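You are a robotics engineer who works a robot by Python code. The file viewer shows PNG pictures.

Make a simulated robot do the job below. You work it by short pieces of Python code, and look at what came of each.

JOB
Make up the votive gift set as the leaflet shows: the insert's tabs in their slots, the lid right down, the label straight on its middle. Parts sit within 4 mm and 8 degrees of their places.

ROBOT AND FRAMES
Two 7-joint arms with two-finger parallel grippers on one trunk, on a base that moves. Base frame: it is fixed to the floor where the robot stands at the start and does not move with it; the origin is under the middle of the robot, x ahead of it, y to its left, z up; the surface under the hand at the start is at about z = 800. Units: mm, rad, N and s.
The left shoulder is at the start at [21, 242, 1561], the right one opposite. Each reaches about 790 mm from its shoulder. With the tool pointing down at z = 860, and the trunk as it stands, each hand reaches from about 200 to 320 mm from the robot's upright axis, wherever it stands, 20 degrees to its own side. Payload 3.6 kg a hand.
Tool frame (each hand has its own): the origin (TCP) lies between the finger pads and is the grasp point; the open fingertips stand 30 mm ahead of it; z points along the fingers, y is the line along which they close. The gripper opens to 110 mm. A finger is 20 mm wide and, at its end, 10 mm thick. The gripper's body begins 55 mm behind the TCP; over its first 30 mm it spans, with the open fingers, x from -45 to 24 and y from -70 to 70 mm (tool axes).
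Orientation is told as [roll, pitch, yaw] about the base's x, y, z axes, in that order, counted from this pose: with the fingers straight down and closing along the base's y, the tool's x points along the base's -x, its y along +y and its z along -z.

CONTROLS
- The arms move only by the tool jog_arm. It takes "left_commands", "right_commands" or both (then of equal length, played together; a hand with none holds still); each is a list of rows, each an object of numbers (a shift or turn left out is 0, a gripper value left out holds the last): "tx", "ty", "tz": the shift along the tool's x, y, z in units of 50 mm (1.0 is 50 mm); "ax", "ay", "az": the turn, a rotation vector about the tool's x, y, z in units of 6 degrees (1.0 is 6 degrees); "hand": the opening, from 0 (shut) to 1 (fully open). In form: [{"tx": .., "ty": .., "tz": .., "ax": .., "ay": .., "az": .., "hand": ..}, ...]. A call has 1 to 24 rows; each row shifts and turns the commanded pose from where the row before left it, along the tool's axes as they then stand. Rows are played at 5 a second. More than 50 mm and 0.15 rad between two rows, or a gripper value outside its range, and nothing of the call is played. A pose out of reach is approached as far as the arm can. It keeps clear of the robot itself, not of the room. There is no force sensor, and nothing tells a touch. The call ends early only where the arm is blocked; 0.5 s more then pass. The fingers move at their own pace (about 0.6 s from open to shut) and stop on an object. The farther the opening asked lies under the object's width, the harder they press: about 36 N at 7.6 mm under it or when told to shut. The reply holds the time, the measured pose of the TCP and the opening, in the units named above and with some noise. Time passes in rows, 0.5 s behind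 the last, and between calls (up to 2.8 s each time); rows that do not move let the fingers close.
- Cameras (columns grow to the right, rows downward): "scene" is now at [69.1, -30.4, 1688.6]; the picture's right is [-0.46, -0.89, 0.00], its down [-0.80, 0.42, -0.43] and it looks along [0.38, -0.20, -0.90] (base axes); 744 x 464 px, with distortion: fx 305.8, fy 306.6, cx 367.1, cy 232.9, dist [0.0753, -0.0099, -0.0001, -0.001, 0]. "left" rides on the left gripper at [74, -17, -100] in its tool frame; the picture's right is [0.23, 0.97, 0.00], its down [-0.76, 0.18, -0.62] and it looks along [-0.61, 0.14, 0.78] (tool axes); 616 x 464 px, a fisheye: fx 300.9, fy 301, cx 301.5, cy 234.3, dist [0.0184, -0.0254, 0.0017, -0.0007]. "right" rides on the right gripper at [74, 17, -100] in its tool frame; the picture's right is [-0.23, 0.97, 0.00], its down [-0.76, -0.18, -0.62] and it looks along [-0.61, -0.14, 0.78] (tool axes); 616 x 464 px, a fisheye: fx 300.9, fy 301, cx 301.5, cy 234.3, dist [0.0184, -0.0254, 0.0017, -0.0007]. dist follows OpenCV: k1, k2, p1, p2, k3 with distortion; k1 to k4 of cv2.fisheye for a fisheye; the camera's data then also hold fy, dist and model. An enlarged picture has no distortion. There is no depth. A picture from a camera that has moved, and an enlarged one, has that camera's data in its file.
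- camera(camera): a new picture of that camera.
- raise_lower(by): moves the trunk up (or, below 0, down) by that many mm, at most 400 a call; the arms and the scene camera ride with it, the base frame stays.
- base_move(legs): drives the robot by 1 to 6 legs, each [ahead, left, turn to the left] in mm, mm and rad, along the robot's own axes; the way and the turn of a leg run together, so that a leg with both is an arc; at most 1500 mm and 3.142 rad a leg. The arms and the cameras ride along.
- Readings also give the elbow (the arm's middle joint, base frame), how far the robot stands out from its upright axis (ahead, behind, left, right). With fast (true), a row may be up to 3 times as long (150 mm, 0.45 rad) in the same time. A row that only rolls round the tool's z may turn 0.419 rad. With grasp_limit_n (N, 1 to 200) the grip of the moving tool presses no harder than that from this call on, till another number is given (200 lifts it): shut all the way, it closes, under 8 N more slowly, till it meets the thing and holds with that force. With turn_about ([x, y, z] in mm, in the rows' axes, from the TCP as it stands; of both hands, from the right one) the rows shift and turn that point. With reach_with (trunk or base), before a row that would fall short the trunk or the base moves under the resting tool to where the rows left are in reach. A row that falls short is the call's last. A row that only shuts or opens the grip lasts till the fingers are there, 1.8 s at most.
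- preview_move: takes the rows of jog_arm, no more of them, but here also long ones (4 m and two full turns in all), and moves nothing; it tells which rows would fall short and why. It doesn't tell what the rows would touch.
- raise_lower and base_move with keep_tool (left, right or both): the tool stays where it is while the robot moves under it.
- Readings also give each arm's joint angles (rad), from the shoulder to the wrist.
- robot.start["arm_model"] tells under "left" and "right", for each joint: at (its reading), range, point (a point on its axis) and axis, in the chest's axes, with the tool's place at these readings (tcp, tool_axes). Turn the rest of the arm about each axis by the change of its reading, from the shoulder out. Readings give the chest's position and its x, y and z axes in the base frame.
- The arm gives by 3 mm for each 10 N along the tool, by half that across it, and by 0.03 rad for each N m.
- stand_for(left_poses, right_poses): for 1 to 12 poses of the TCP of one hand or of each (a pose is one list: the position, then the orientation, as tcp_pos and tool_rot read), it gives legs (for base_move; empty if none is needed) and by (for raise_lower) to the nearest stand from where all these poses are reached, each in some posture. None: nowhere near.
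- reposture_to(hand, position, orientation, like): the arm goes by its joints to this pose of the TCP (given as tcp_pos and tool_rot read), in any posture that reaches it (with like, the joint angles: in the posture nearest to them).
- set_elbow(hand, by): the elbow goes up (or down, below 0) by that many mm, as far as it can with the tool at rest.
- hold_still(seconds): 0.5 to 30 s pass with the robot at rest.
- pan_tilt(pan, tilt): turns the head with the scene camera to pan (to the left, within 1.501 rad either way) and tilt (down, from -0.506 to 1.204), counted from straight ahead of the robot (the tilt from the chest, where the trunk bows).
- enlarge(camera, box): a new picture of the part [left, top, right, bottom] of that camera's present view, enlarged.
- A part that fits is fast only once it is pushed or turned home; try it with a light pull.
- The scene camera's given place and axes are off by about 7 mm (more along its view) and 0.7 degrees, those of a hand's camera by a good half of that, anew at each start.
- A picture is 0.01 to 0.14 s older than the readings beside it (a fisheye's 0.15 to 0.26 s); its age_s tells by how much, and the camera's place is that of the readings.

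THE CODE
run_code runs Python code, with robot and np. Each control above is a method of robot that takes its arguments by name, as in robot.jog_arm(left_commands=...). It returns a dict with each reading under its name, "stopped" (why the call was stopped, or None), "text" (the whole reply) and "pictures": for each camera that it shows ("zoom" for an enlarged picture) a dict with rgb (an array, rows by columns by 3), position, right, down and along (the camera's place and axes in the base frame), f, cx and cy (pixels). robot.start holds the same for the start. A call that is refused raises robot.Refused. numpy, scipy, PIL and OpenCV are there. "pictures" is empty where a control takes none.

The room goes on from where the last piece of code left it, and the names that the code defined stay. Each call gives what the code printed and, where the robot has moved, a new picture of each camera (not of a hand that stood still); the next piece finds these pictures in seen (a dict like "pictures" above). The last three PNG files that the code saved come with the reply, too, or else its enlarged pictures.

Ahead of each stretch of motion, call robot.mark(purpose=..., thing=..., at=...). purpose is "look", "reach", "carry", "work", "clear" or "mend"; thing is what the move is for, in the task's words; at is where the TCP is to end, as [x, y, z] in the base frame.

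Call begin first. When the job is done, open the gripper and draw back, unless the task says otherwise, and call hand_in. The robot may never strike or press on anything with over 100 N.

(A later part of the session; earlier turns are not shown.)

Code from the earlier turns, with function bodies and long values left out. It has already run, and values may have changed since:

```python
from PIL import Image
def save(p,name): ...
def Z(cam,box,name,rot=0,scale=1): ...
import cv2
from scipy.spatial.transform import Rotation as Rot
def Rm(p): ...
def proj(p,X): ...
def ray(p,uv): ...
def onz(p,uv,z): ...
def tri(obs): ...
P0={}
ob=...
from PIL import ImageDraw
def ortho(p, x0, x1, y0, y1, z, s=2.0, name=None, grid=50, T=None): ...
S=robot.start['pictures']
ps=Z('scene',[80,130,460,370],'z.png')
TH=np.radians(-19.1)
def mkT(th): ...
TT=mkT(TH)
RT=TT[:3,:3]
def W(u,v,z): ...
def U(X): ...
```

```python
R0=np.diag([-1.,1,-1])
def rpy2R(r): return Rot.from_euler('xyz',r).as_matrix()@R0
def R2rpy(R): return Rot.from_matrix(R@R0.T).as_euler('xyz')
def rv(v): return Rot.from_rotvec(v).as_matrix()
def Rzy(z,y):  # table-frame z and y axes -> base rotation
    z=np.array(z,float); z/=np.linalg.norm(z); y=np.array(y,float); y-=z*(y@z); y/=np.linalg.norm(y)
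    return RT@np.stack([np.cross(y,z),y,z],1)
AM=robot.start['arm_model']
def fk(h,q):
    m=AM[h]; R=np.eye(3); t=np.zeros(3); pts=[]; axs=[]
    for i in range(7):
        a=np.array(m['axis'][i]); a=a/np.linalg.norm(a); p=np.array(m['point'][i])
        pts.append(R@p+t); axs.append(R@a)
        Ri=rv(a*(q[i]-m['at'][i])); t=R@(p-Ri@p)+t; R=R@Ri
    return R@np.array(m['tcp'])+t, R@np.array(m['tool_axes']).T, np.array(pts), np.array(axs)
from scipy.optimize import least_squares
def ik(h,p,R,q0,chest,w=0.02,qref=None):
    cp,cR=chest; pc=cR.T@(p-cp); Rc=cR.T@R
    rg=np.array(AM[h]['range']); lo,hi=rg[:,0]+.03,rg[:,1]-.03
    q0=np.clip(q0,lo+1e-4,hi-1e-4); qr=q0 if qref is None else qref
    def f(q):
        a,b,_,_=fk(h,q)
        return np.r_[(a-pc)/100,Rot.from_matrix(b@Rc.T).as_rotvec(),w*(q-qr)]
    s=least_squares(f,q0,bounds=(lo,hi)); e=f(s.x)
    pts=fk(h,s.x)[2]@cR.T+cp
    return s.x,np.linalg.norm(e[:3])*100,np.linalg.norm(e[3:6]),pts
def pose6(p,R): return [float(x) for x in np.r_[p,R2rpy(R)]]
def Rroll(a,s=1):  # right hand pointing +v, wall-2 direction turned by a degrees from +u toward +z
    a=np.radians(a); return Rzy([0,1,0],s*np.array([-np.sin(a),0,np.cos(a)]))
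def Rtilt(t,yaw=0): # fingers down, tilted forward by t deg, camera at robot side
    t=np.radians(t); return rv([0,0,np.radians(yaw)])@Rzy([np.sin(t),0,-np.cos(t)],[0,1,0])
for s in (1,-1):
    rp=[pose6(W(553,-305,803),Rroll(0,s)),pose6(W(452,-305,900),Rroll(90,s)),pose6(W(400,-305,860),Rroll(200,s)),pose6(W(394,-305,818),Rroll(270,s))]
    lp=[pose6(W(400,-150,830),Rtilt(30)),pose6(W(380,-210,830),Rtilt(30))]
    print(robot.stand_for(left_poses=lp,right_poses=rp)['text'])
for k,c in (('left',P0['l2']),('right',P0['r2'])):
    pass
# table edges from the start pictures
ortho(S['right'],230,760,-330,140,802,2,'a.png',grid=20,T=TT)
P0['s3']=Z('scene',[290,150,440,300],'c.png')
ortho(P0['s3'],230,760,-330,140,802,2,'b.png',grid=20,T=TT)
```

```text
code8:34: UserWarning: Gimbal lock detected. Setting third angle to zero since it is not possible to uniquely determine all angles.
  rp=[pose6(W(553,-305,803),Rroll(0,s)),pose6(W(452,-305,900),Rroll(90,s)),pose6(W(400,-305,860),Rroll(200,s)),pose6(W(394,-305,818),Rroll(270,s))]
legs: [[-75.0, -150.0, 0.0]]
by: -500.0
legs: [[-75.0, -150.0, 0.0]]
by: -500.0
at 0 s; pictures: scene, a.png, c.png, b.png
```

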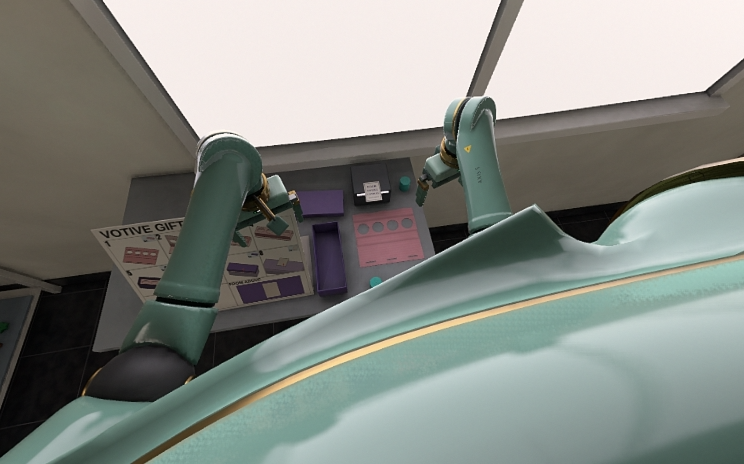

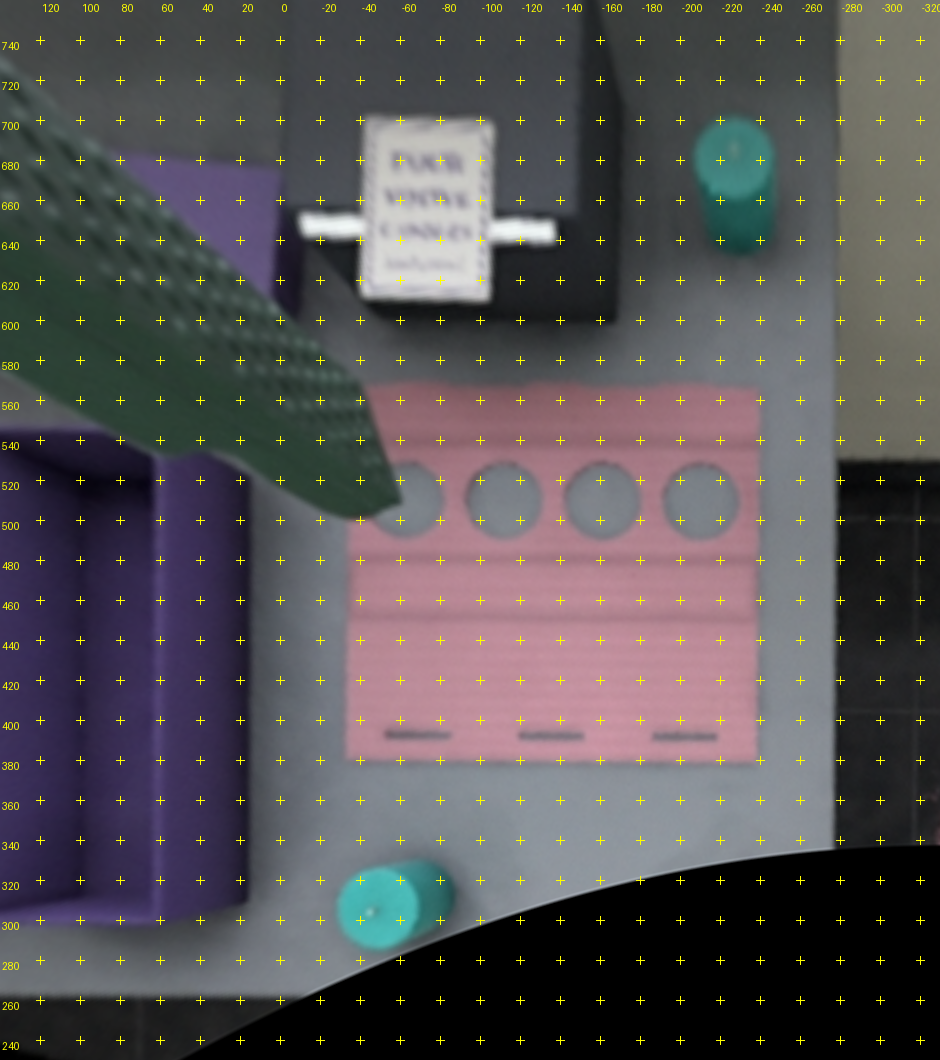

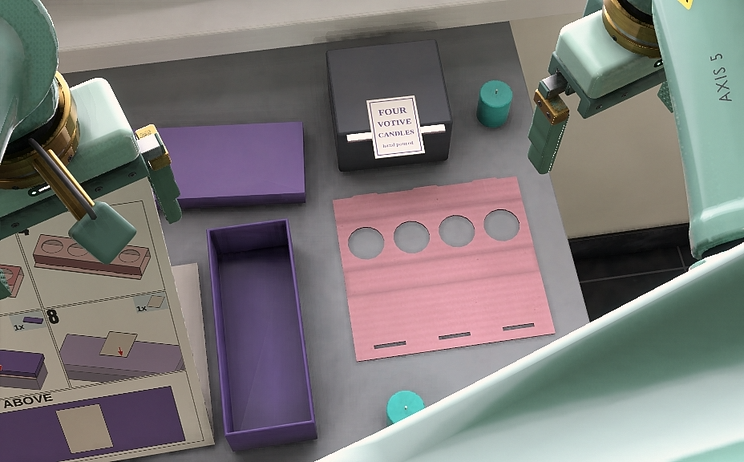

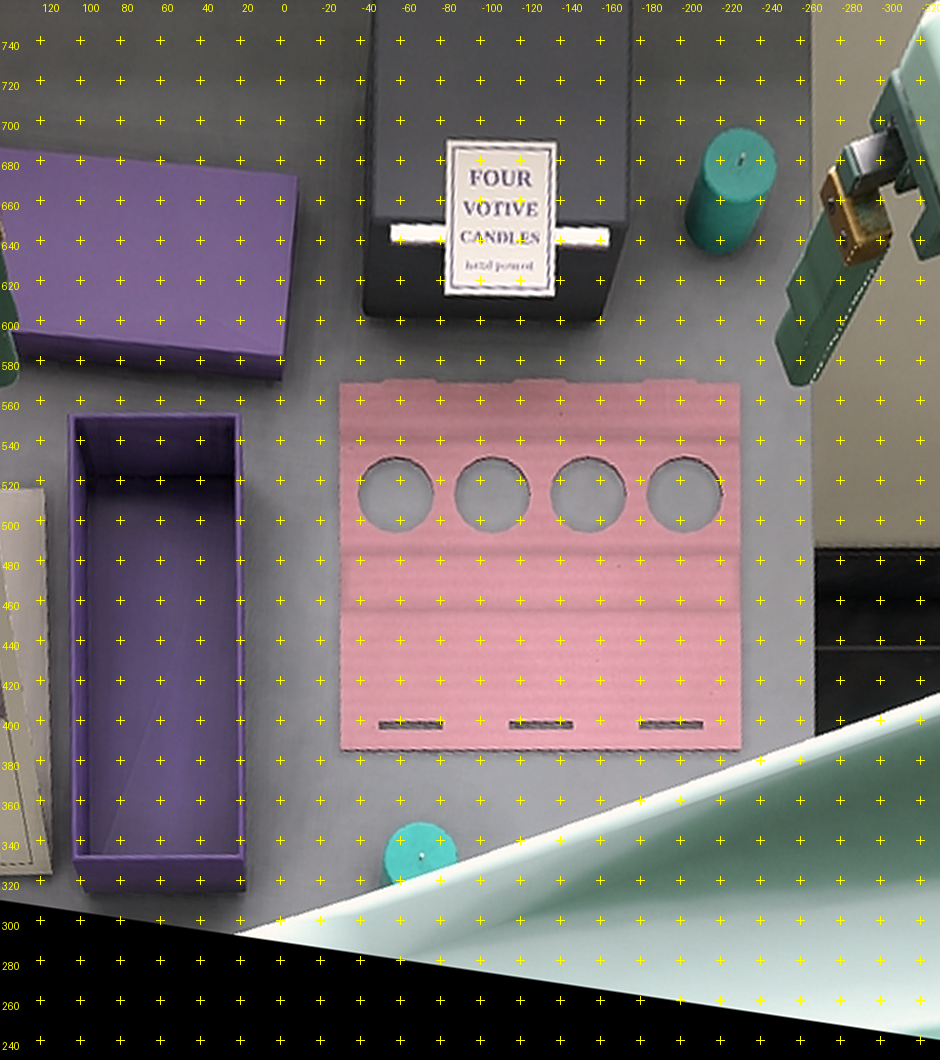

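```python
import warnings; warnings.filterwarnings('ignore')
p=Z('right',[440,20,616,280],'z.png'); P0['r3']=p
q=Z('left',[190,20,520,330],'z.png'); P0['l3']=q
def un(uv,s=1.0): return (615-uv[0]/s,615-uv[1]/s)
X,e=tri([(p,un((68,36),1.4)),(q,un((570,170)))]); print('leaflet top right',U(X),e)
X,e=tri([(p,un((251,431),1.4)),(q,un((447,480))),(P0['s3'],(224,436))]); print('box near left top',U(X),e)
X,e=tri([(p,un((359,447),1.4)),(q,un((541,555))),(P0['s3'],(314,423))]); print('box near right top',U(X),e)
X,e=tri([(p,un((451,158),1.4)),(q,un((549,270))),(P0['s3'],(206,228))]); print('box far left top',U(X),e)
pl=Z('right',[315,175,455,290],'z.png'); P0['r4']=pl
for n,a,b in (('nl',(267,573),(375,159)),('nr',(485,597),(425,153)),('fr',(568,359),(415,95)),('fl',(372,339),(367,100))):
    X,e=tri([(pl,un(a,1.4)),(P0['s3'],b)]); print('label',n,U(X),e)
def chest_at(u,v,z,hd): return (W(u,v,z), RT@rv([0,0,np.radians(hd)]))
L1,L2,L3=28.,57.5,28.
def chain(c1,c2,c3,un_,d=14,z0=803):
    a=np.radians(np.cumsum([c1,c2,c3])); p=np.array([un_+69.5,z0])
    for L,t in zip((L1,L2,d),a): p=p+L*np.array([np.cos(t),np.sin(t)])
    return p,c1+c2+c3
seq=[(0,0,0),(30,5,5),(60,10,10),(90,15,20),(90,25,50),(90,35,80),(90,60,90),(90,90,90),(90,90,105)]
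rng=np.random.default_rng(0)
def tryfold(ch,un_,s):
    out=[]
    rg=np.array(AM['right']['range'])
    for k in range(8):
        q=np.array([0.9,0.5,0,1.0,rng.uniform(-2.5,2.5),rng.choice([-1.8,1.8]),rng.uniform(-3,3)]); qs=[];err=0
        for c in seq:
            p,a=chain(*c,un_)
            q,e1,e2,pts=ik('right',W(p[0],-306,p[1]),Rroll(a,s),q,ch); qs.append(q); err=max(err,e1,e2*100)
            if err>3: break
        if err<=3:
            qs=np.array(qs); out.append((np.minimum(qs-rg[:,0],rg[:,1]-qs).min(),qs))
    out.sort(key=lambda x:-x[0]); return out
for un_,st in ((382,(0,-200,1050,19)),(320,(-30,-200,1120,10)),(320,(0,-200,1150,0))):
  for s in (1,-1):
    o=tryfold(chest_at(*st),un_,s); print(un_,st,s,len(o))
    for m,qs in o[:3]: print('  ',round(m,2),qs[0],qs[-1])
```

```text
leaflet top right [ 471.324  103.009 1076.216] [0.948 0.948]
box near left top [313.886  90.705 863.806] [3.637 7.791 6.281]
box near right top [314.376  11.951 863.525] [3.66  7.143 5.281]
box far left top [519.047  89.663 867.087] [2.772 6.819 7.777]
label nl [571.708 -76.675 868.975] [0.47 0.47]
label nr [ 573.008 -128.216  865.526] [0.175 0.175]
label fr [ 645.408 -130.044  866.3  ] [1.258 1.258]
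label fl [643.494 -78.966 870.498] [1.117 1.117]
382 (0, -200, 1050, 19) 1 1
   0.47 [ 0.556  0.907 -0.752  1.242 -0.749  1.303  2.509] [-0.227  0.624  0.123  1.942 -1.371  1.325 -2.044]
382 (0, -200, 1050, 19) -1 2
   0.03 [ 0.864  1.013 -1.313  1.241 -2.766 -1.254  2.972] [ 0.272  1.323 -0.915  1.942 -2.832 -0.865 -2.336]
   0.03 [ 0.912  1.018 -1.392  1.239 -2.713 -1.258  2.943] [ 0.272  1.323 -0.915  1.942 -2.832 -0.865 -2.336]
320 (-30, -200, 1120, 10) 1 1
   0.58 [ 0.477  0.329 -0.097  0.949 -1.799  1.829  2.424] [-0.101  0.422 -0.025  1.731 -1.622  1.558 -2.254]
320 (-30, -200, 1120, 10) -1 0
320 (0, -200, 1150, 0) 1 2
   0.59 [ 0.905  0.412 -1.482  0.666 -0.546  1.57   2.07 ] [ 0.158  0.642 -0.614  1.59  -1.19   1.269 -2.41 ]
   0.55 [ 0.618  0.145 -0.145  0.661 -2.003  1.949  2.207] [ 0.019  0.367 -0.225  1.59  -1.681  1.618 -2.36 ]
320 (0, -200, 1150, 0) -1 2
   0.03 [ 0.927  0.412 -1.551  0.665 -2.696 -1.569  2.972] [ 0.793  0.875 -1.62   1.589 -2.832 -1.002 -2.407]
   0.03 [ 0.926  0.412 -1.55   0.665 -2.697 -1.568  2.972] [ 0.793  0.875 -1.62   1.589 -2.832 -1.002 -2.407]
at 0 s; pictures: z.png
```

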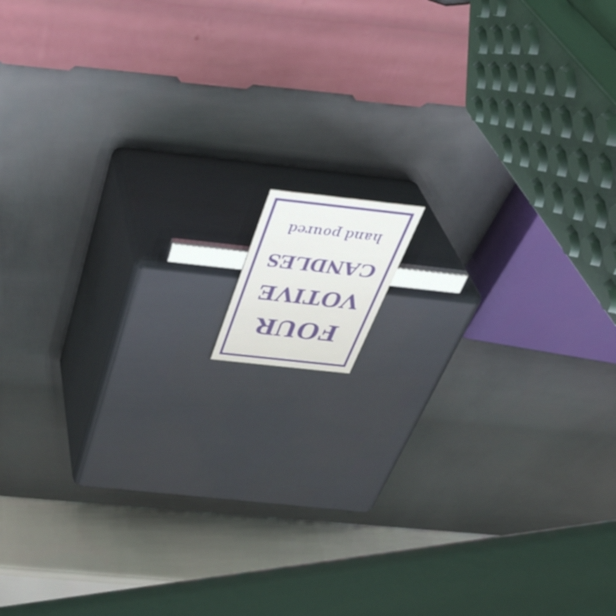

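```python
ortho(S['right'],-500,1000,-1300,500,0,0.5,'a.png',grid=200,T=TT)
pl_=Z('left',[150,0,560,200],'z.png')
ortho(pl_,-500,1000,-1000,800,0,0.5,'b.png',grid=200,T=TT)
pr_=Z('right',[60,0,480,160],'c.png')
ortho(pr_,-500,1000,-1300,500,0,0.5,'c.png',grid=200,T=TT)
```

```text
at 0 s; pictures: z.png, b.png, c.png
```

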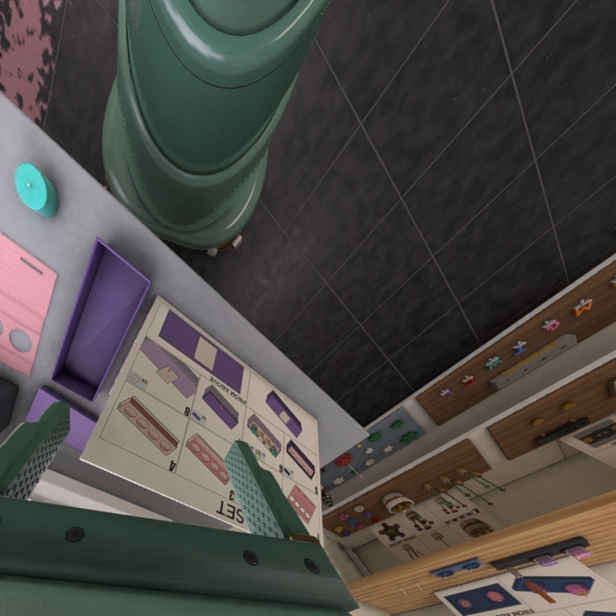

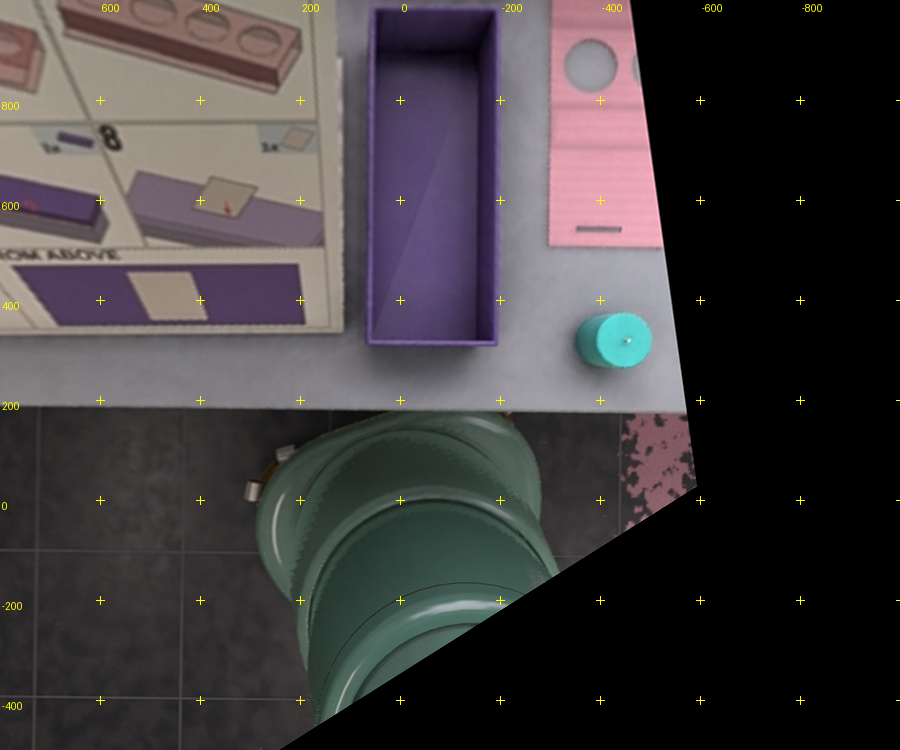

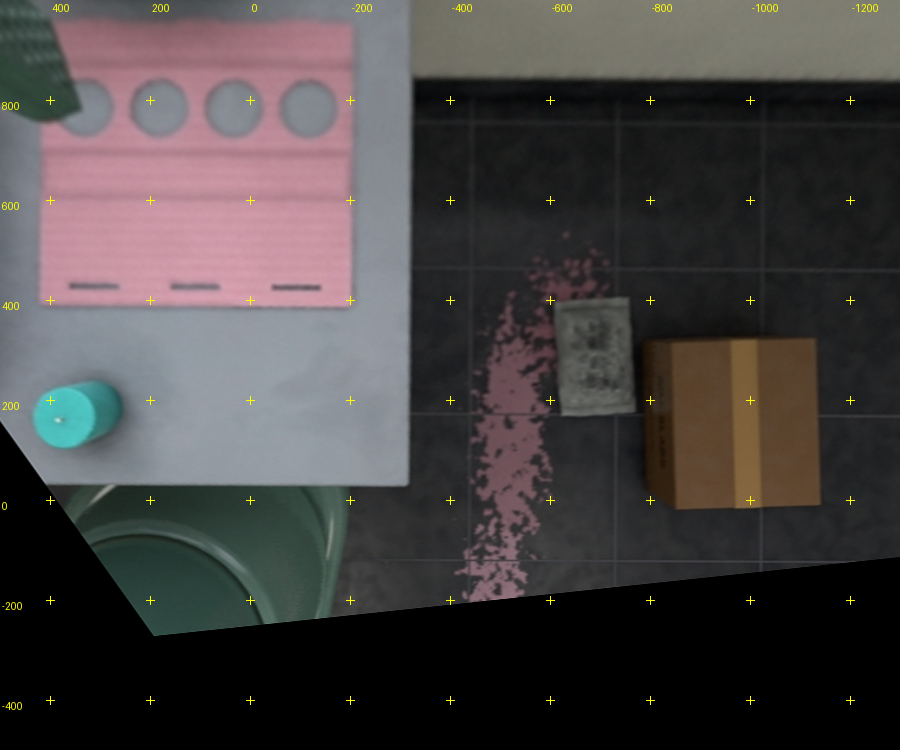

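```python
Z('right',[420,0,616,150],'a.png',180,1.2)
Z('left',[230,0,470,110],'b.png',180,1.2)
rgL=np.array(AM['left']['range'])
def chk(h,poses,ch,q,w=0.02):
    rg=np.array(AM[h]['range'])
    for n,p,R in poses:
        for _ in range(2): q,e1,e2,pts=ik(h,p,R,q,ch,w)
        print(f'{n:10s}',q.round(2),'err %.1f %.3f'%(e1,e2),'elbow',U(pts[3]).round(0),'wrist',U(pts[5]).round(0))
    return q
def Rdown(yaw): return Rtilt(0,yaw)
for st in ((0,-200,1070,19),(20,-200,1100,10)):
    ch=chest_at(*st); print(st)
    chk('left',[('above',W(400,-150,950),Rtilt(15)),('pin0',W(400,-150,830),Rtilt(30)),('pin1',W(400,-212,830),Rtilt(40)),('lip',W(385,-212,830),Rtilt(0)),
     ('ins',W(423,-196,850),Rdown(0)),('up',W(423,-70,930),Rdown(-45)),('box',W(418,52,930),Rdown(-90)),('box',W(418,52,855),Rdown(-90)),('teal1',W(314,-66,865),Rdown(0))],ch,np.array(robot.start['left_joint angles']))
    o=tryfold(ch,382,1)
    for m,qs in o[:2]: print(m); print(qs.round(2))
```

```text
(0, -200, 1070, 19)
above      [ 1.37 -0.05 -1.16  1.62  2.06 -2.45  2.11] err 0.0 0.000 elbow [ 243.   94. 1020.] wrist [ 351. -150. 1134.]
pin0       [ 1.09  0.05 -1.37  1.81  1.32 -2.06  1.92] err 0.0 0.000 elbow [209. 116. 931.] wrist [ 305. -150.  995.]
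pin1       [ 1.07 -0.1  -1.47  1.75  1.09 -2.04  2.02] err 0.0 0.000 elbow [216.  67. 926.] wrist [ 278. -212.  976.]
lip        [ 1.21 -0.23 -1.32  1.31  1.93 -2.23  1.92] err 0.0 0.000 elbow [237.  32. 971.] wrist [ 385. -212. 1020.]
ins        [ 1.26 -0.27 -1.25  1.14  1.93 -2.25  1.78] err 0.0 0.000 elbow [242.  24. 989.] wrist [ 423. -196. 1040.]
up         [ 1.36  0.05 -1.11  1.4   2.31 -2.58  1.17] err 0.0 0.000 elbow [ 235.  125. 1018.] wrist [ 423.  -70. 1120.]
box        [ 1.27  0.29 -0.95  1.49  2.47 -2.83  0.38] err 0.0 0.000 elbow [199. 195. 996.] wrist [ 418.   52. 1120.]
box        [ 1.02  0.23 -0.81  1.5   2.18 -2.83  0.26] err 0.0 0.000 elbow [182. 172. 927.] wrist [ 418.   52. 1045.]
teal1      [ 1.28  0.29 -1.32  1.94  2.2  -2.29  2.09] err 0.0 0.000 elbow [199. 192. 990.] wrist [ 314.  -66. 1055.]
0.5115145384675741
[[ 0.66  0.93 -0.99  1.17 -0.57  1.31  2.36]
 [ 0.56  1.03 -0.8   1.44 -0.61  1.17  1.87]
 [ 0.33  1.14 -0.56  1.73 -0.61  1.02  1.32]
 [-0.07  1.11 -0.19  1.97 -0.73  0.94  0.66]
 [-0.17  0.99 -0.06  2.   -0.91  1.    0.04]
 [-0.21  0.88  0.01  2.   -1.06  1.08 -0.63]
 [-0.25  0.78  0.04  1.98 -1.17  1.16 -1.28]
 [-0.25  0.7   0.03  1.9  -1.24  1.24 -1.88]
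 [-0.23  0.68  0.04  1.89 -1.27  1.26 -2.14]]
0.5114481940578424
[[ 0.53  0.86 -0.71  1.18 -0.81  1.35  2.48]
 [ 0.42  0.93 -0.52  1.44 -0.86  1.24  2.  ]
 [ 0.19  0.98 -0.27  1.73 -0.92  1.12  1.5 ]
 [-0.11  0.9  -0.    1.97 -1.06  1.09  0.84]
 [-0.17  0.81  0.07  2.   -1.18  1.15  0.16]
 [-0.2   0.73  0.11  2.   -1.26  1.22 -0.55]
 [-0.24  0.66  0.12  1.98 -1.33  1.28 -1.23]
 [-0.24  0.61  0.1   1.9  -1.37  1.33 -1.85]
 [-0.23  0.6   0.1   1.89 -1.38  1.35 -2.11]]
(20, -200, 1100, 10)
above      [ 1.35  0.17 -1.24  1.87  2.07 -2.39  2.29] err 0.0 0.000 elbow [ 295.  119. 1041.] wrist [ 351. -150. 1134.]
pin0       [ 1.08  0.24 -1.46  1.98  1.31 -2.09  2.14] err 0.0 0.000 elbow [260. 133. 956.] wrist [ 305. -150.  995.]
pin1       [ 1.05  0.05 -1.55  1.89  1.1  -2.13  2.25] err 0.0 0.000 elbow [268.  76. 946.] wrist [ 278. -212.  976.]
lip        [ 1.15 -0.02 -1.37  1.55  1.91 -2.19  2.08] err 0.0 0.000 elbow [286.  57. 979.] wrist [ 385. -212. 1020.]
ins        [ 1.2  -0.02 -1.31  1.43  1.94 -2.21  1.97] err 0.0 0.000 elbow [292.  58. 994.] wrist [ 423. -196. 1040.]
up         [ 1.28  0.31 -1.14  1.7   2.32 -2.51  1.32] err 0.0 0.000 elbow [ 277.  161. 1024.] wrist [ 423.  -70. 1120.]
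box        [ 1.11  0.55 -0.88  1.79  2.52 -2.83  0.55] err 0.0 0.000 elbow [226. 228. 994.] wrist [ 418.   52. 1120.]
box        [ 0.85  0.47 -0.74  1.77  2.23 -2.83  0.4 ] err 0.0 0.000 elbow [202. 203. 926.] wrist [ 418.   52. 1045.]
teal1      [ 1.12  0.47 -1.26  2.15  2.16 -2.36  2.28] err 0.0 0.000 elbow [238. 204. 982.] wrist [ 314.  -66. 1055.]
at 0 s; pictures: a.png, b.png
```

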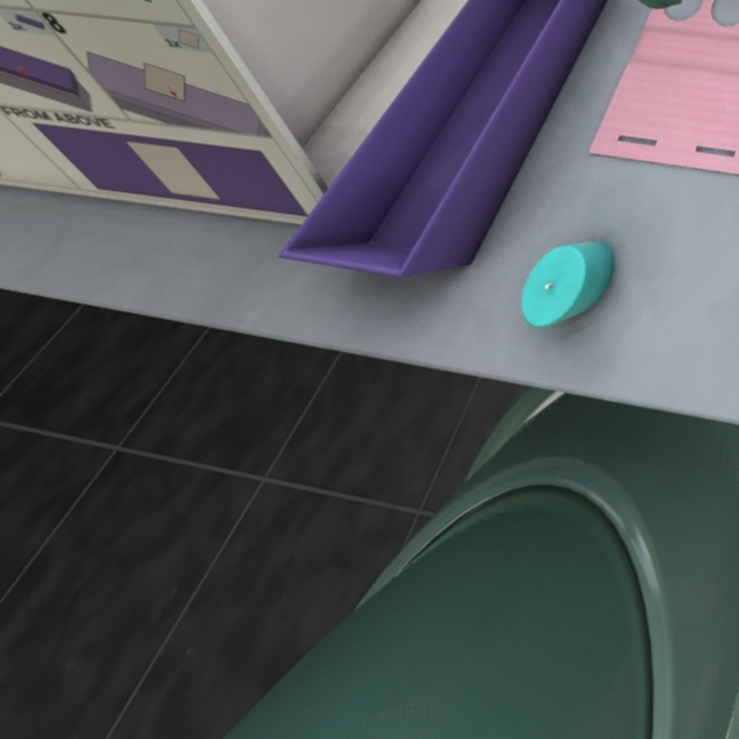

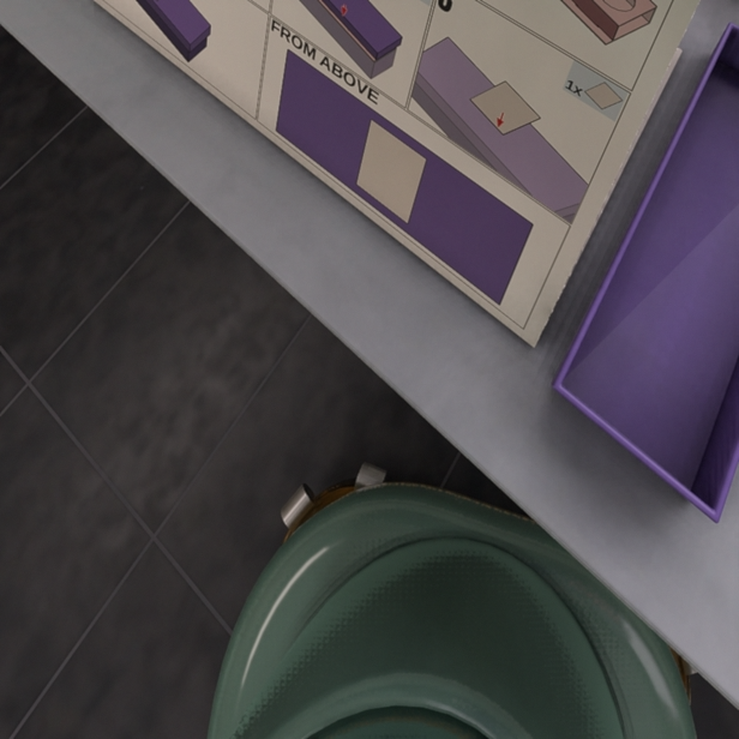

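```python
from scipy import ndimage as ndi
def box_for(cam_p,pts,m=6):
    uv=proj(cam_p,np.array(pts)); H,Wd=cam_p['rgb'].shape[:2]
    b=[max(0,uv[:,0].min()-m),max(0,uv[:,1].min()-m),min(Wd,uv[:,0].max()+m),min(H,uv[:,1].max()+m)]
    return [int(round(x)) for x in b]
def look(cam,pts,name=None,m=6,rot=0,scale=1):
    c=robot.camera(camera=cam)['pictures'][cam]
    b=box_for(c,[W(*p) for p in pts],m)
    p=robot.enlarge(camera=cam,box=b)['pictures']['zoom']; p['cam']=cam
    if name:
        im=Image.fromarray(p['rgb']).rotate(rot,expand=True)
        if scale!=1: im=im.resize((int(im.width*scale),int(im.height*scale)),Image.LANCZOS)
        im.save(name)
    return p
def blankfeat(p,un_=383,vr=-235,z=802):
    s=4;x0,x1,y0,y1=un_-25,un_+210,vr-30,vr+230
    I=np.array(ortho(p,x0,x1,y0,y1,z,s,grid=0,T=TT)).astype(float)
    pk=I[...,0]-I[...,1]; ref=np.percentile(pk,80)
    m=ndi.gaussian_filter(pk,1)>ref*0.5
    lab,n=ndi.label(~m); out={}
    exp={f'h{i}':(un_+127,vr+28+48.3*i,1140) for i in range(4)}; exp.update({f's{i}':(un_+12,vr+35.5+65.5*i,125) for i in range(3)})
    for i in range(1,n+1):
        r,c=np.nonzero(lab==i); A=len(r)/s/s
        u,v=x1-(r.mean()+.5)/s,y1-(c.mean()+.5)/s
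        for k,(eu,ev,eA) in exp.items():
            tol=(0.88,1.15) if k[0]=='h' else (0.6,1.5)
            if np.hypot(u-eu,v-ev)<20 and tol[0]<A/eA<tol[1]:
                out[k]=(proj(p,W(u,v,z)),u,v,A)
    return out
OBS=[]
def addobs(cam,p,un_=383,vr=-235,tag=''):
    f=blankfeat(p,un_,vr); print(cam,{k:tuple(np.round(v[1:],1)) for k,v in f.items()})
    for k,v in f.items(): OBS.append((cam,p,k+tag,v[0]))
addobs('scene',P0['s']); addobs('right',P0['r']); addobs('left',P0['l'])
robot.mark(purpose='reach',thing='insert',at=[379,-198,1140])
r=robot.base_move(legs=[[-32,-201,0]]); print(r['text'])
```

```text
scene {'h3': (np.float64(512.3), np.float64(-58.2), np.float64(1126.4)), 'h2': (np.float64(512.3), np.float64(-106.2), np.float64(1122.6)), 'h1': (np.float64(512.3), np.float64(-154.3), np.float64(1119.2)), 'h0': (np.float64(512.3), np.float64(-202.3), np.float64(1121.4)), 's1': (np.float64(397.1), np.float64(-130.7), np.float64(117.9)), 's0': (np.float64(397.1), np.float64(-195.7), np.float64(117.6)), 's2': (np.float64(397.1), np.float64(-65.6), np.float64(118.4))}
right {'h2': (np.float64(510.2), np.float64(-111.5), np.float64(1173.6)), 'h1': (np.float64(509.8), np.float64(-160.7), np.float64(1170.8)), 'h0': (np.float64(509.4), np.float64(-209.9), np.float64(1172.5)), 's2': (np.float64(392.6), np.float64(-68.5), np.float64(123.1)), 's1': (np.float64(392.2), np.float64(-135.1), np.float64(124.6)), 's0': (np.float64(391.8), np.float64(-202.0), np.float64(124.9))}
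left {'h3': (np.float64(516.2), np.float64(-71.7), np.float64(1111.8)), 'h2': (np.float64(515.5), np.float64(-119.8), np.float64(1111.6)), 'h1': (np.float64(514.8), np.float64(-167.9), np.float64(1106.6)), 'h0': (np.float64(514.1), np.float64(-216.0), np.float64(1111.0)), 's2': (np.float64(400.6), np.float64(-77.4), np.float64(104.8)), 's1': (np.float64(399.7), np.float64(-142.7), np.float64(104.2)), 's0': (np.float64(398.8), np.float64(-208.1), np.float64(109.7))}
time_s: 3.3
left_tcp_pos: [380.2, -192.2, 1140.6]
left_tool_rot: [0.002, 0.001, 0.005]
left_finger_gap: 109.6
left_joint angles: [0.494, -0.134, -0.667, 1.302, 0.988, -2.21, 1.477]
left_elbow: [153.8, -12.2, 1302.1]
right_tcp_pos: [314.1, -577.4, 1096.5]
right_tool_rot: [0.002, 0.002, 0.002]
right_finger_gap: 110.0
right_joint angles: [0.094, 0.079, 0.375, 1.667, 2.386, 2.232, 1.972]
right_elbow: [47.0, -474.3, 1255.5]
trunk travel left (down, up): [-675.0, 88.0]
robot x, y, heading: [-27.2, -190.5, 0.003]
stands out: [462.0, 297.0, 301.0, 454.0]
chest position: [-31.0, -196.5, 1561.3]
chest axes: [[1.0, 0.003, -0.0023], [-0.003, 1.0, 0.0008], [0.0023, -0.0008, 1.0]]
head pan, tilt: [-0.482, 1.122]
at 3 s; pictures: scene, right, left
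```

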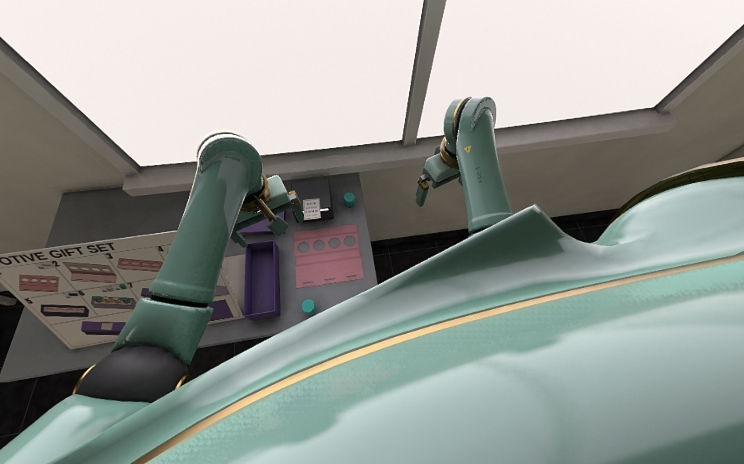

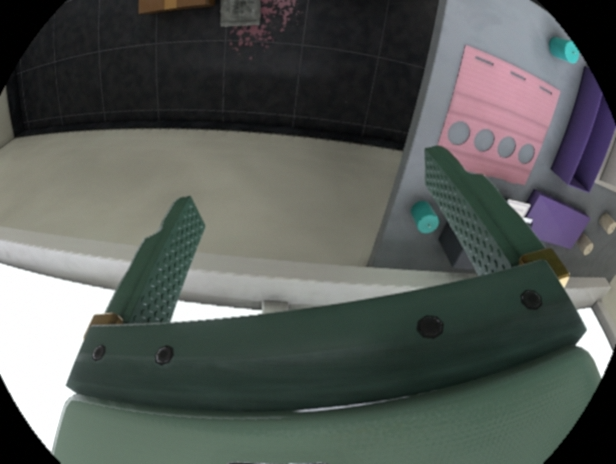

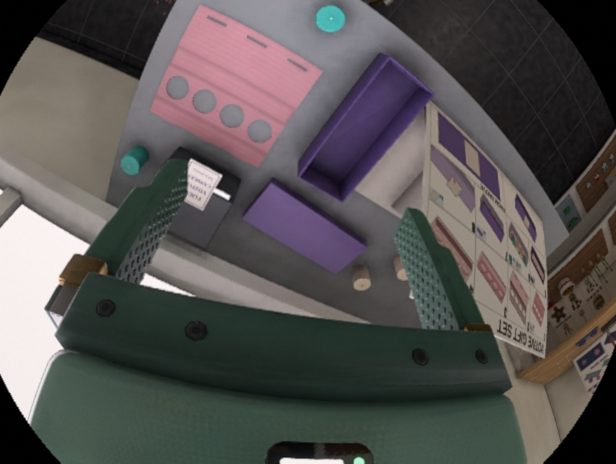

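```python
BL=[(375,-25,802),(375,-243,802),(575,-25,802),(575,-243,802)]
P1={}
for c in ('scene','right','left'):
    P1[c]=look(c,BL); addobs(c,P1[c])
Z('scene',[0,235,180,335],'a.png',0,1.4)
P1['lall']=Z('left',[230,40,440,300],'b.png',180,1.5)
P1['rall']=Z('right',[505,160,616,270],'c.png',180,1.2)
def corr(p,d):
    q=dict(p); R=Rm(p); # d: rotvec(3) in cam frame, shift(3) in cam frame
    R2=(R.T@rv(d[:3])).T
    q['position']=np.array(p['position'])+R.T@d[3:6]; q['right'],q['down'],q['along']=R2; return q
CAL={c:np.zeros(6) for c in ('scene','right','left')}
def ba(extra=None,verbose=True):
    ids=sorted({o[2] for o in OBS}); cams=['scene','right','left']
    x0=np.r_[np.concatenate([CAL[c] for c in cams]),803.]
    for k in ids:
        o=[o for o in OBS if o[2]==k][0]; x0=np.r_[x0,onz(o[1],o[3],803)[:2]]
    def f(x):
        res=[]
        for c,p,k,uv in OBS:
            i=cams.index(c); j=ids.index(k); X=np.r_[x[19+2*j:21+2*j],x[18]]
            q=corr(p,x[6*i:6*i+6]); v=ray(q,uv); d=X-q['position']
            e=np.cross(d,v); res+=list(e/(0.3+0.0012*np.linalg.norm(d)))
        for i,c in enumerate(cams):
            sr,st=(0.009,6) if c=='scene' else (0.005,3)
            res+=list(x[6*i:6*i+3]/sr)+list(x[6*i+3:6*i+6]/st)
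        if extra: res+=list(extra(x))
        return np.array(res)
    s=least_squares(f,x0,x_scale=np.r_[np.tile([.01]*3+[5]*3,3),np.ones(len(x0)-18)*5])
    x=s.x; C=np.linalg.inv(s.jac.T@s.jac); sd=np.sqrt(np.diag(C))
    for i,c in enumerate(cams):
        CAL[c]=x[6*i:6*i+6]
        if verbose: print(c,np.degrees(CAL[c][:3]),CAL[c][3:],'sd',np.degrees(sd[6*i:6*i+3]).round(2),sd[6*i+3:6*i+6].round(1))
    pts={k:U(np.r_[x[19+2*j:21+2*j],x[18]]) for j,k in enumerate(ids)}
    if verbose: print('z',x[18],sd[18],'rms',np.sqrt(np.mean(s.fun**2)),'sd xy',sd[19:21]); print(pts)
    return pts
pts=ba()
```

```text
scene {'h3': (np.float64(510.9), np.float64(-57.8), np.float64(1132.4)), 'h2': (np.float64(510.9), np.float64(-106.0), np.float64(1128.3)), 'h1': (np.float64(510.9), np.float64(-154.2), np.float64(1124.9)), 'h0': (np.float64(510.9), np.float64(-202.4), np.float64(1128.0)), 's2': (np.float64(395.4), np.float64(-65.3), np.float64(121.1)), 's1': (np.float64(395.6), np.float64(-130.5), np.float64(117.4)), 's0': (np.float64(395.6), np.float64(-195.7), np.float64(118.1))}
right {'h3': (np.float64(508.3), np.float64(-56.3), np.float64(1190.8)), 'h2': (np.float64(508.0), np.float64(-106.0), np.float64(1188.4)), 'h1': (np.float64(507.6), np.float64(-155.5), np.float64(1182.0)), 'h0': (np.float64(507.3), np.float64(-205.1), np.float64(1187.3)), 's2': (np.float64(389.8), np.float64(-62.3), np.float64(128.7)), 's1': (np.float64(389.4), np.float64(-129.5), np.float64(114.9)), 's0': (np.float64(389.0), np.float64(-197.0), np.float64(119.9))}
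left {'h3': (np.float64(518.2), np.float64(-70.5), np.float64(1126.5)), 'h2': (np.float64(517.6), np.float64(-118.9), np.float64(1122.1)), 'h1': (np.float64(516.8), np.float64(-167.1), np.float64(1117.9)), 'h0': (np.float64(516.1), np.float64(-215.4), np.float64(1118.9)), 's2': (np.float64(402.3), np.float64(-76.1), np.float64(114.9)), 's1': (np.float64(401.5), np.float64(-141.6), np.float64(115.9)), 's0': (np.float64(400.6), np.float64(-207.1), np.float64(115.4))}
scene [0.173 0.473 0.34 ] [ 2.921 -1.587 -1.489] sd [0.3  0.29 0.18] [4.8 4.9 3.3]
right [-0.259 -0.384  0.103] [-1.131  0.262  4.851] sd [0.24 0.2  0.14] [2.3 2.4 2.3]
left [ 0.138  0.124 -0.364] [ 3.098  0.357 -3.763] sd [0.24 0.2  0.15] [2.3 2.4 2.3]
z 807.9750379331141 2.3279428068962544 rms 0.3523667070003499 sd xy [2.517 2.401]
{'h0': array([ 511.764, -213.681,  807.975]), 'h1': array([ 512.182, -165.654,  807.975]), 'h2': array([ 512.649, -117.671,  807.975]), 'h3': array([512.895, -69.554, 807.975]), 's0': array([ 396.792, -205.88 ,  807.975]), 's1': array([ 397.382, -140.71 ,  807.975]), 's2': array([397.961, -75.791, 807.975])}
at 3 s; pictures: a.png, b.png, c.png
```

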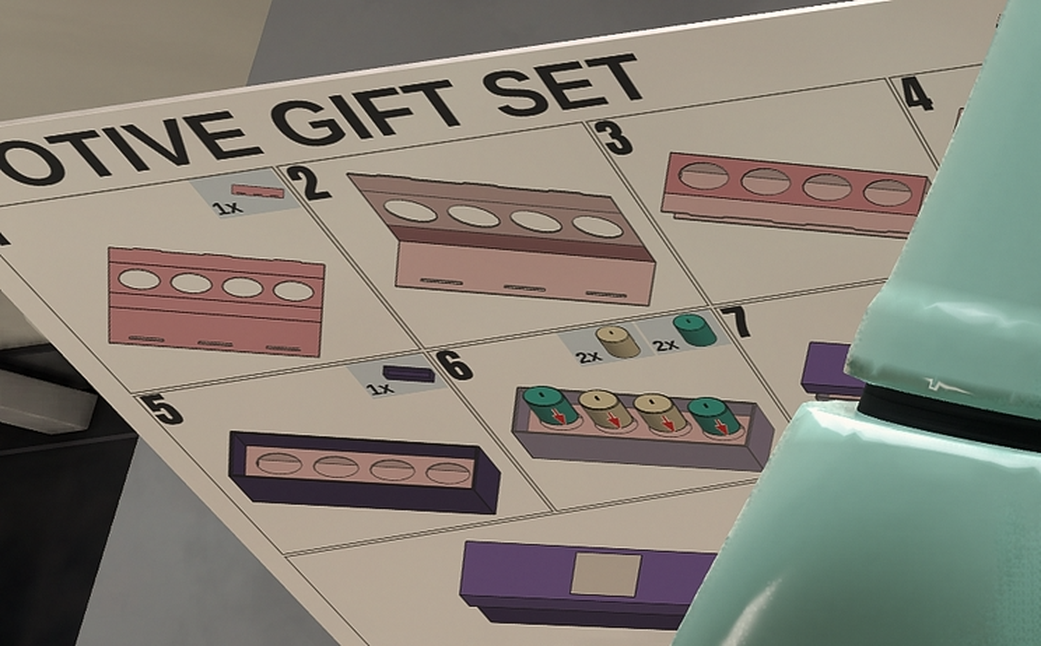

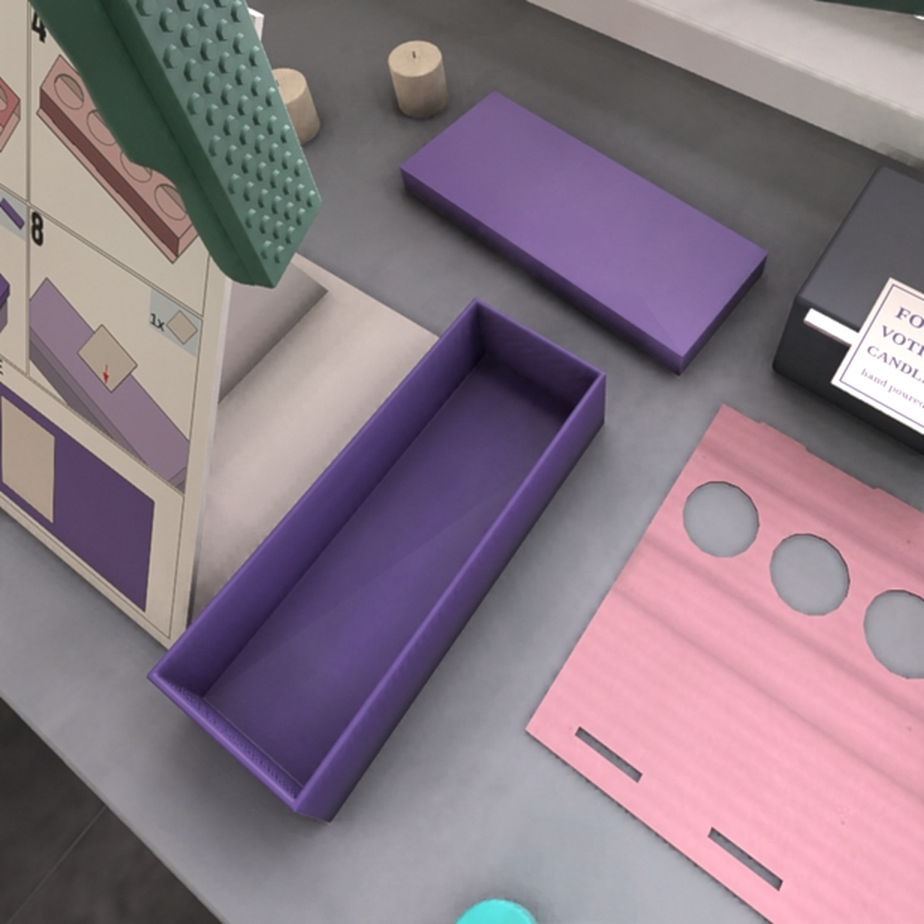

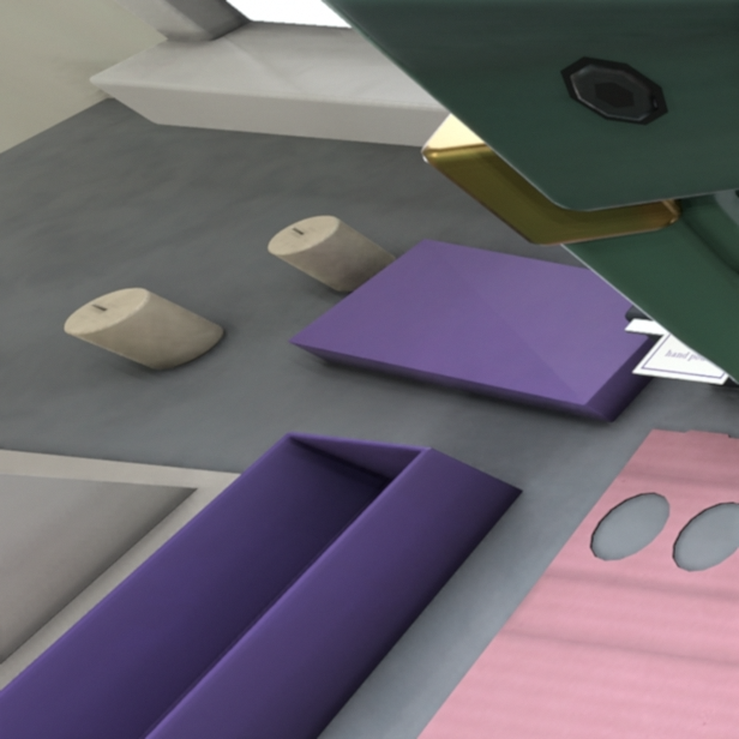

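```python
ST={}
def upd(r):
    for k,v in r.items():
        if k not in('pictures','text'): ST[k]=v
    return r
upd(r)
def tcp(h): return np.array(ST[h+'_tcp_pos'],float), rpy2R(ST[h+'_tool_rot'])
def toolcam(p,h):
    t,R=tcp(h); q=dict(p); q['position']=R.T@(np.array(p['position'])-t)
    for k in('right','down','along'): q[k]=R.T@np.array(p[k])
    return q
def drawpts(p,lines,name=None,scale=1.5,col=(255,0,0),im=None):
    if im is None:
        im=Image.fromarray(p['rgb']); im=im.resize((int(im.width*scale),int(im.height*scale)),Image.LANCZOS)
    d=ImageDraw.Draw(im)
    for L in lines:
        uv=(proj(p,np.array(L,float))+.5)*scale-.5; d.line([tuple(x) for x in uv],fill=col,width=1)
    if name: im.save(name)
    return im
FP={}
ims=[]
for h,bs in (('left',([130,140,230,240],[370,190,470,290])),('right',([135,180,235,280],[405,130,505,230]))):
    for i,b in enumerate(bs):
        p=toolcam(robot.enlarge(camera=h,box=b)['pictures']['zoom'],h); FP[h,i]=p
        sg=-1 if i==0 else 1
        L=[[(10,55*sg,-10),(10,55*sg,30),(-10,55*sg,30),(-10,55*sg,-10)],[(10,55*sg,30),(10,65*sg,30),(10,65*sg,-10)]]
        ims.append(drawpts(p,L,scale=1))
    print(p['position'],p['right'],p['down'],p['along'])
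def montage(ims,name,n=2):
    w=max(i.width for i in ims); h=max(i.height for i in ims)
    M=Image.new('RGB',(w*n,h*((len(ims)+n-1)//n)))
    for k,i in enumerate(ims): M.paste(i,((k%n)*w,(k//n)*h))
    M.save(name)
montage(ims,'a.png')
```

```text
[  73.786  -16.831 -100.36 ] [0.226 0.974 0.001] [-0.762  0.177 -0.623] [-0.607  0.14   0.782]
[  74.669   17.752 -101.616] [-0.224  0.974 -0.001] [-0.762 -0.176 -0.623] [-0.607 -0.139  0.782]
at 3 s; pictures: a.png
```

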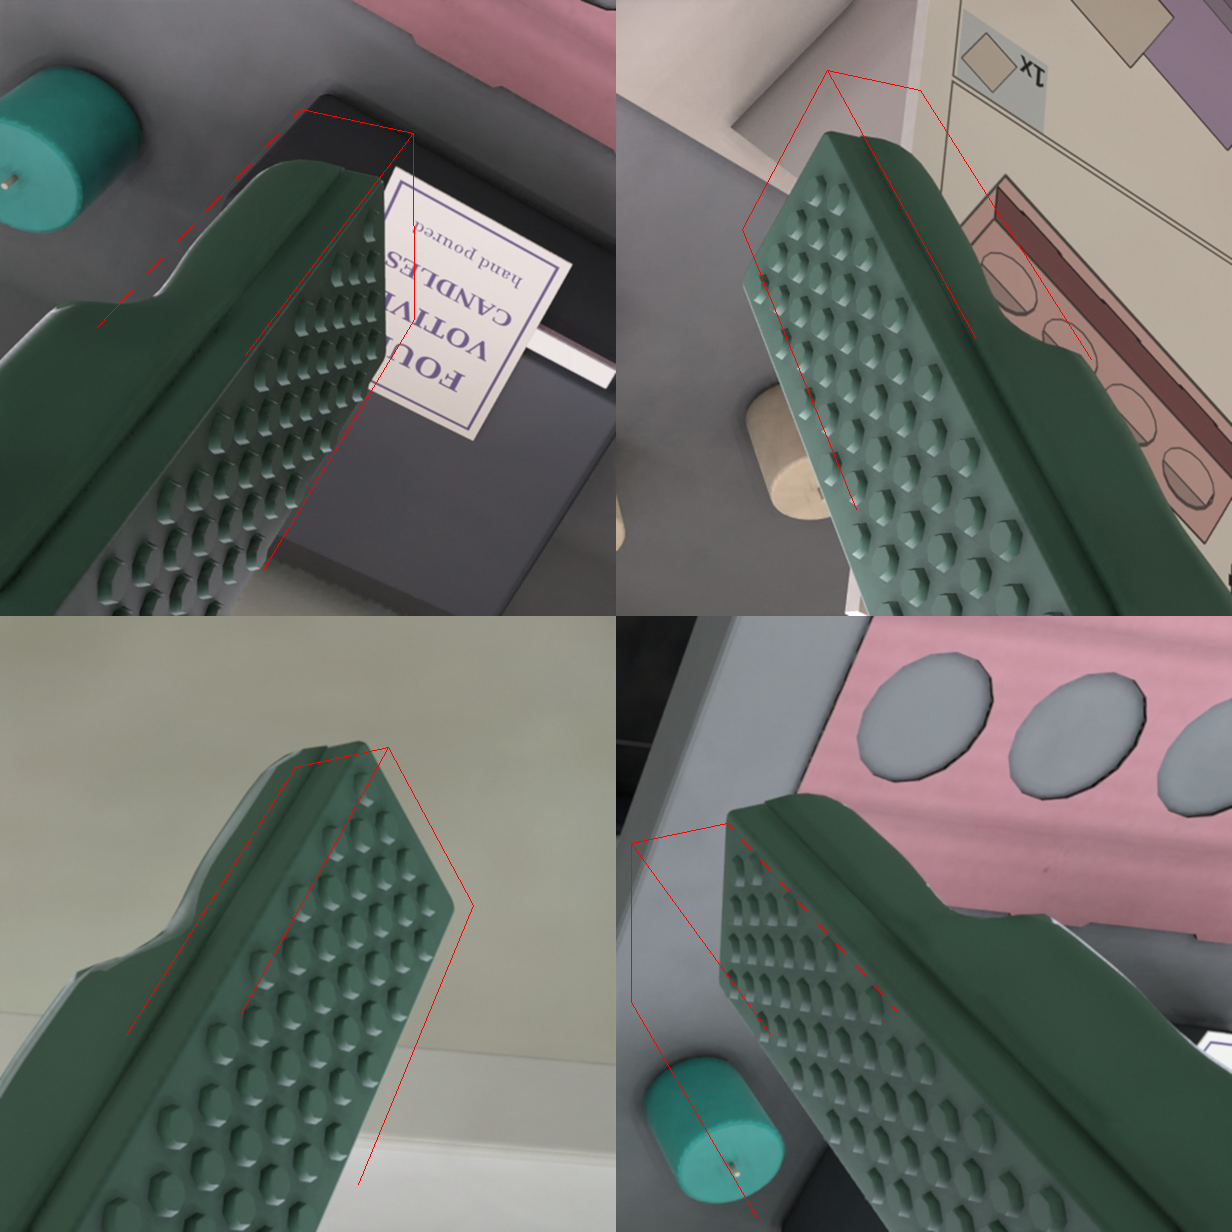

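```python
def nominal(h):
    s=-1 if h=='left' else 1
    al=np.array([-74,-17*s,95.3]); al/=np.linalg.norm(al)
    rt=np.array([-17*s,74,0.]); rt/=np.linalg.norm(rt); dn=np.cross(al,rt)
    return dict(position=np.array([74,17*s,-100.]),right=rt,down=dn,along=al)
print(nominal('left'))
for k in FP: FP[k].update(nominal(k[0]))
FO=[('left',FP['left',0],(385,178),1,-1,55),('left',FP['left',0],(385,357),-1,-1,55),('left',FP['left',1],(212,130),1,1,55),('left',FP['left',1],(126,282),-1,1,55),
('right',FP['right',0],(364,123),1,-1,55),('right',FP['right',0],(456,293),-1,-1,55),('right',FP['right',1],(112,195),1,1,55),('right',FP['right',1],(103,369),-1,1,55)]
FG=np.array([10,0.7,30.])
def ba(verbose=True):
    global FG
    ids=sorted({o[2] for o in OBS}); cams=['scene','right','left']
    x0=np.r_[np.concatenate([CAL[c] for c in cams]),803.]
    for k in ids:
        o=[o for o in OBS if o[2]==k][0]; x0=np.r_[x0,onz(o[1],o[3],803)[:2]]
    x0=np.r_[x0,FG]
    cc=[]
    for c,p,k,uv in OBS: cc.append((cams.index(c),ids.index(k),Rm(p),np.array(p['position']),Rm(p)@ray(p,uv)))
    def f(x):
        res=[]; Rs=[rv(x[6*i:6*i+3]) for i in range(3)]
        for i,j,R,o,vc in cc:
            X=np.r_[x[19+2*j:21+2*j],x[18]]; d=X-(o+R.T@x[6*i+3:6*i+6]); v=R.T@Rs[i]@vc
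            res+=list(np.cross(d,v)/(0.5+0.0015*np.linalg.norm(d)))
        g=x[-3:]
        for c,p,uv,sx,sy,hg in FO:
            i=cams.index(c); q=corr(p,x[6*i:6*i+6]); X=np.array([sx*g[0],sy*(hg+g[1]),g[2]])
            res+=list(np.cross(X-q['position'],ray(q,uv))/0.25)
        res+=list((g-[10,0.5,30])/[.4,.6,.5])
        for i,c in enumerate(cams):
            sr,st=(0.009,6) if c=='scene' else (0.005,3)
            res+=list(x[6*i:6*i+3]/sr)+list(x[6*i+3:6*i+6]/st)
        return np.array(res)
    s=least_squares(f,x0,x_scale=np.r_[np.tile([.01]*3+[5]*3,3),np.ones(len(x0)-18)*5])
    x=s.x; C=np.linalg.inv(s.jac.T@s.jac); sd=np.sqrt(np.diag(C)); FG=x[-3:]
    for i,c in enumerate(cams):
        CAL[c]=x[6*i:6*i+6]
        if verbose: print(c,np.degrees(CAL[c][:3]),CAL[c][3:],'sd',np.degrees(sd[6*i:6*i+3]).round(2),sd[6*i+3:6*i+6].round(1))
    pts={k:U(np.r_[x[19+2*j:21+2*j],x[18]]) for j,k in enumerate(ids)}
    if verbose: print('z',x[18],sd[18],'rms',np.sqrt(np.mean(s.fun**2)),'sd xy',sd[19:21],'finger',FG); print({k:v[:2].round(1) for k,v in pts.items()})
    return pts
pts=ba()
ZT=pts['h0'][2]
def C(p,cam=None): return corr(p,CAL[cam or p['cam']])
ortho(C(seen['left'],'left'),230,780,-330,400,ZT-2,1.6,'a.png',grid=20,T=TT)
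ortho(C(P1['left']),360,590,-265,-15,ZT,4,'b.png',grid=20,T=TT)
```

```text
{'position': array([  74.,  -17., -100.]), 'right': array([0.224, 0.975, 0.   ]), 'down': array([-0.762,  0.175, -0.623]), 'along': array([-0.607,  0.14 ,  0.782])}
scene [0.143 0.5   0.272] [ 3.523 -1.509  2.507] sd [0.29 0.29 0.23] [4.8 4.9 3.6]
right [-0.058 -0.422 -0.026] [-1.626 -0.124 10.11 ] sd [0.2  0.16 0.1 ] [0.5 0.6 1.2]
left [-0.025  0.177 -0.52 ] [ 1.154 -4.309 -0.044] sd [0.18 0.16 0.09] [0.5 0.6 1.3]
z 803.2706470303476 1.7457437420123374 rms 0.43234701527951774 sd xy [1.357 0.948] finger [ 9.866  1.42  29.693]
{'h0': array([ 513.2, -214.8]), 'h1': array([ 513.5, -166.9]), 'h2': array([ 513.9, -119. ]), 'h3': array([514., -71.]), 's0': array([ 398.3, -207.2]), 's1': array([ 398.8, -142.1]), 's2': array([399.3, -77.3])}
at 3 s; pictures: a.png, b.png
```

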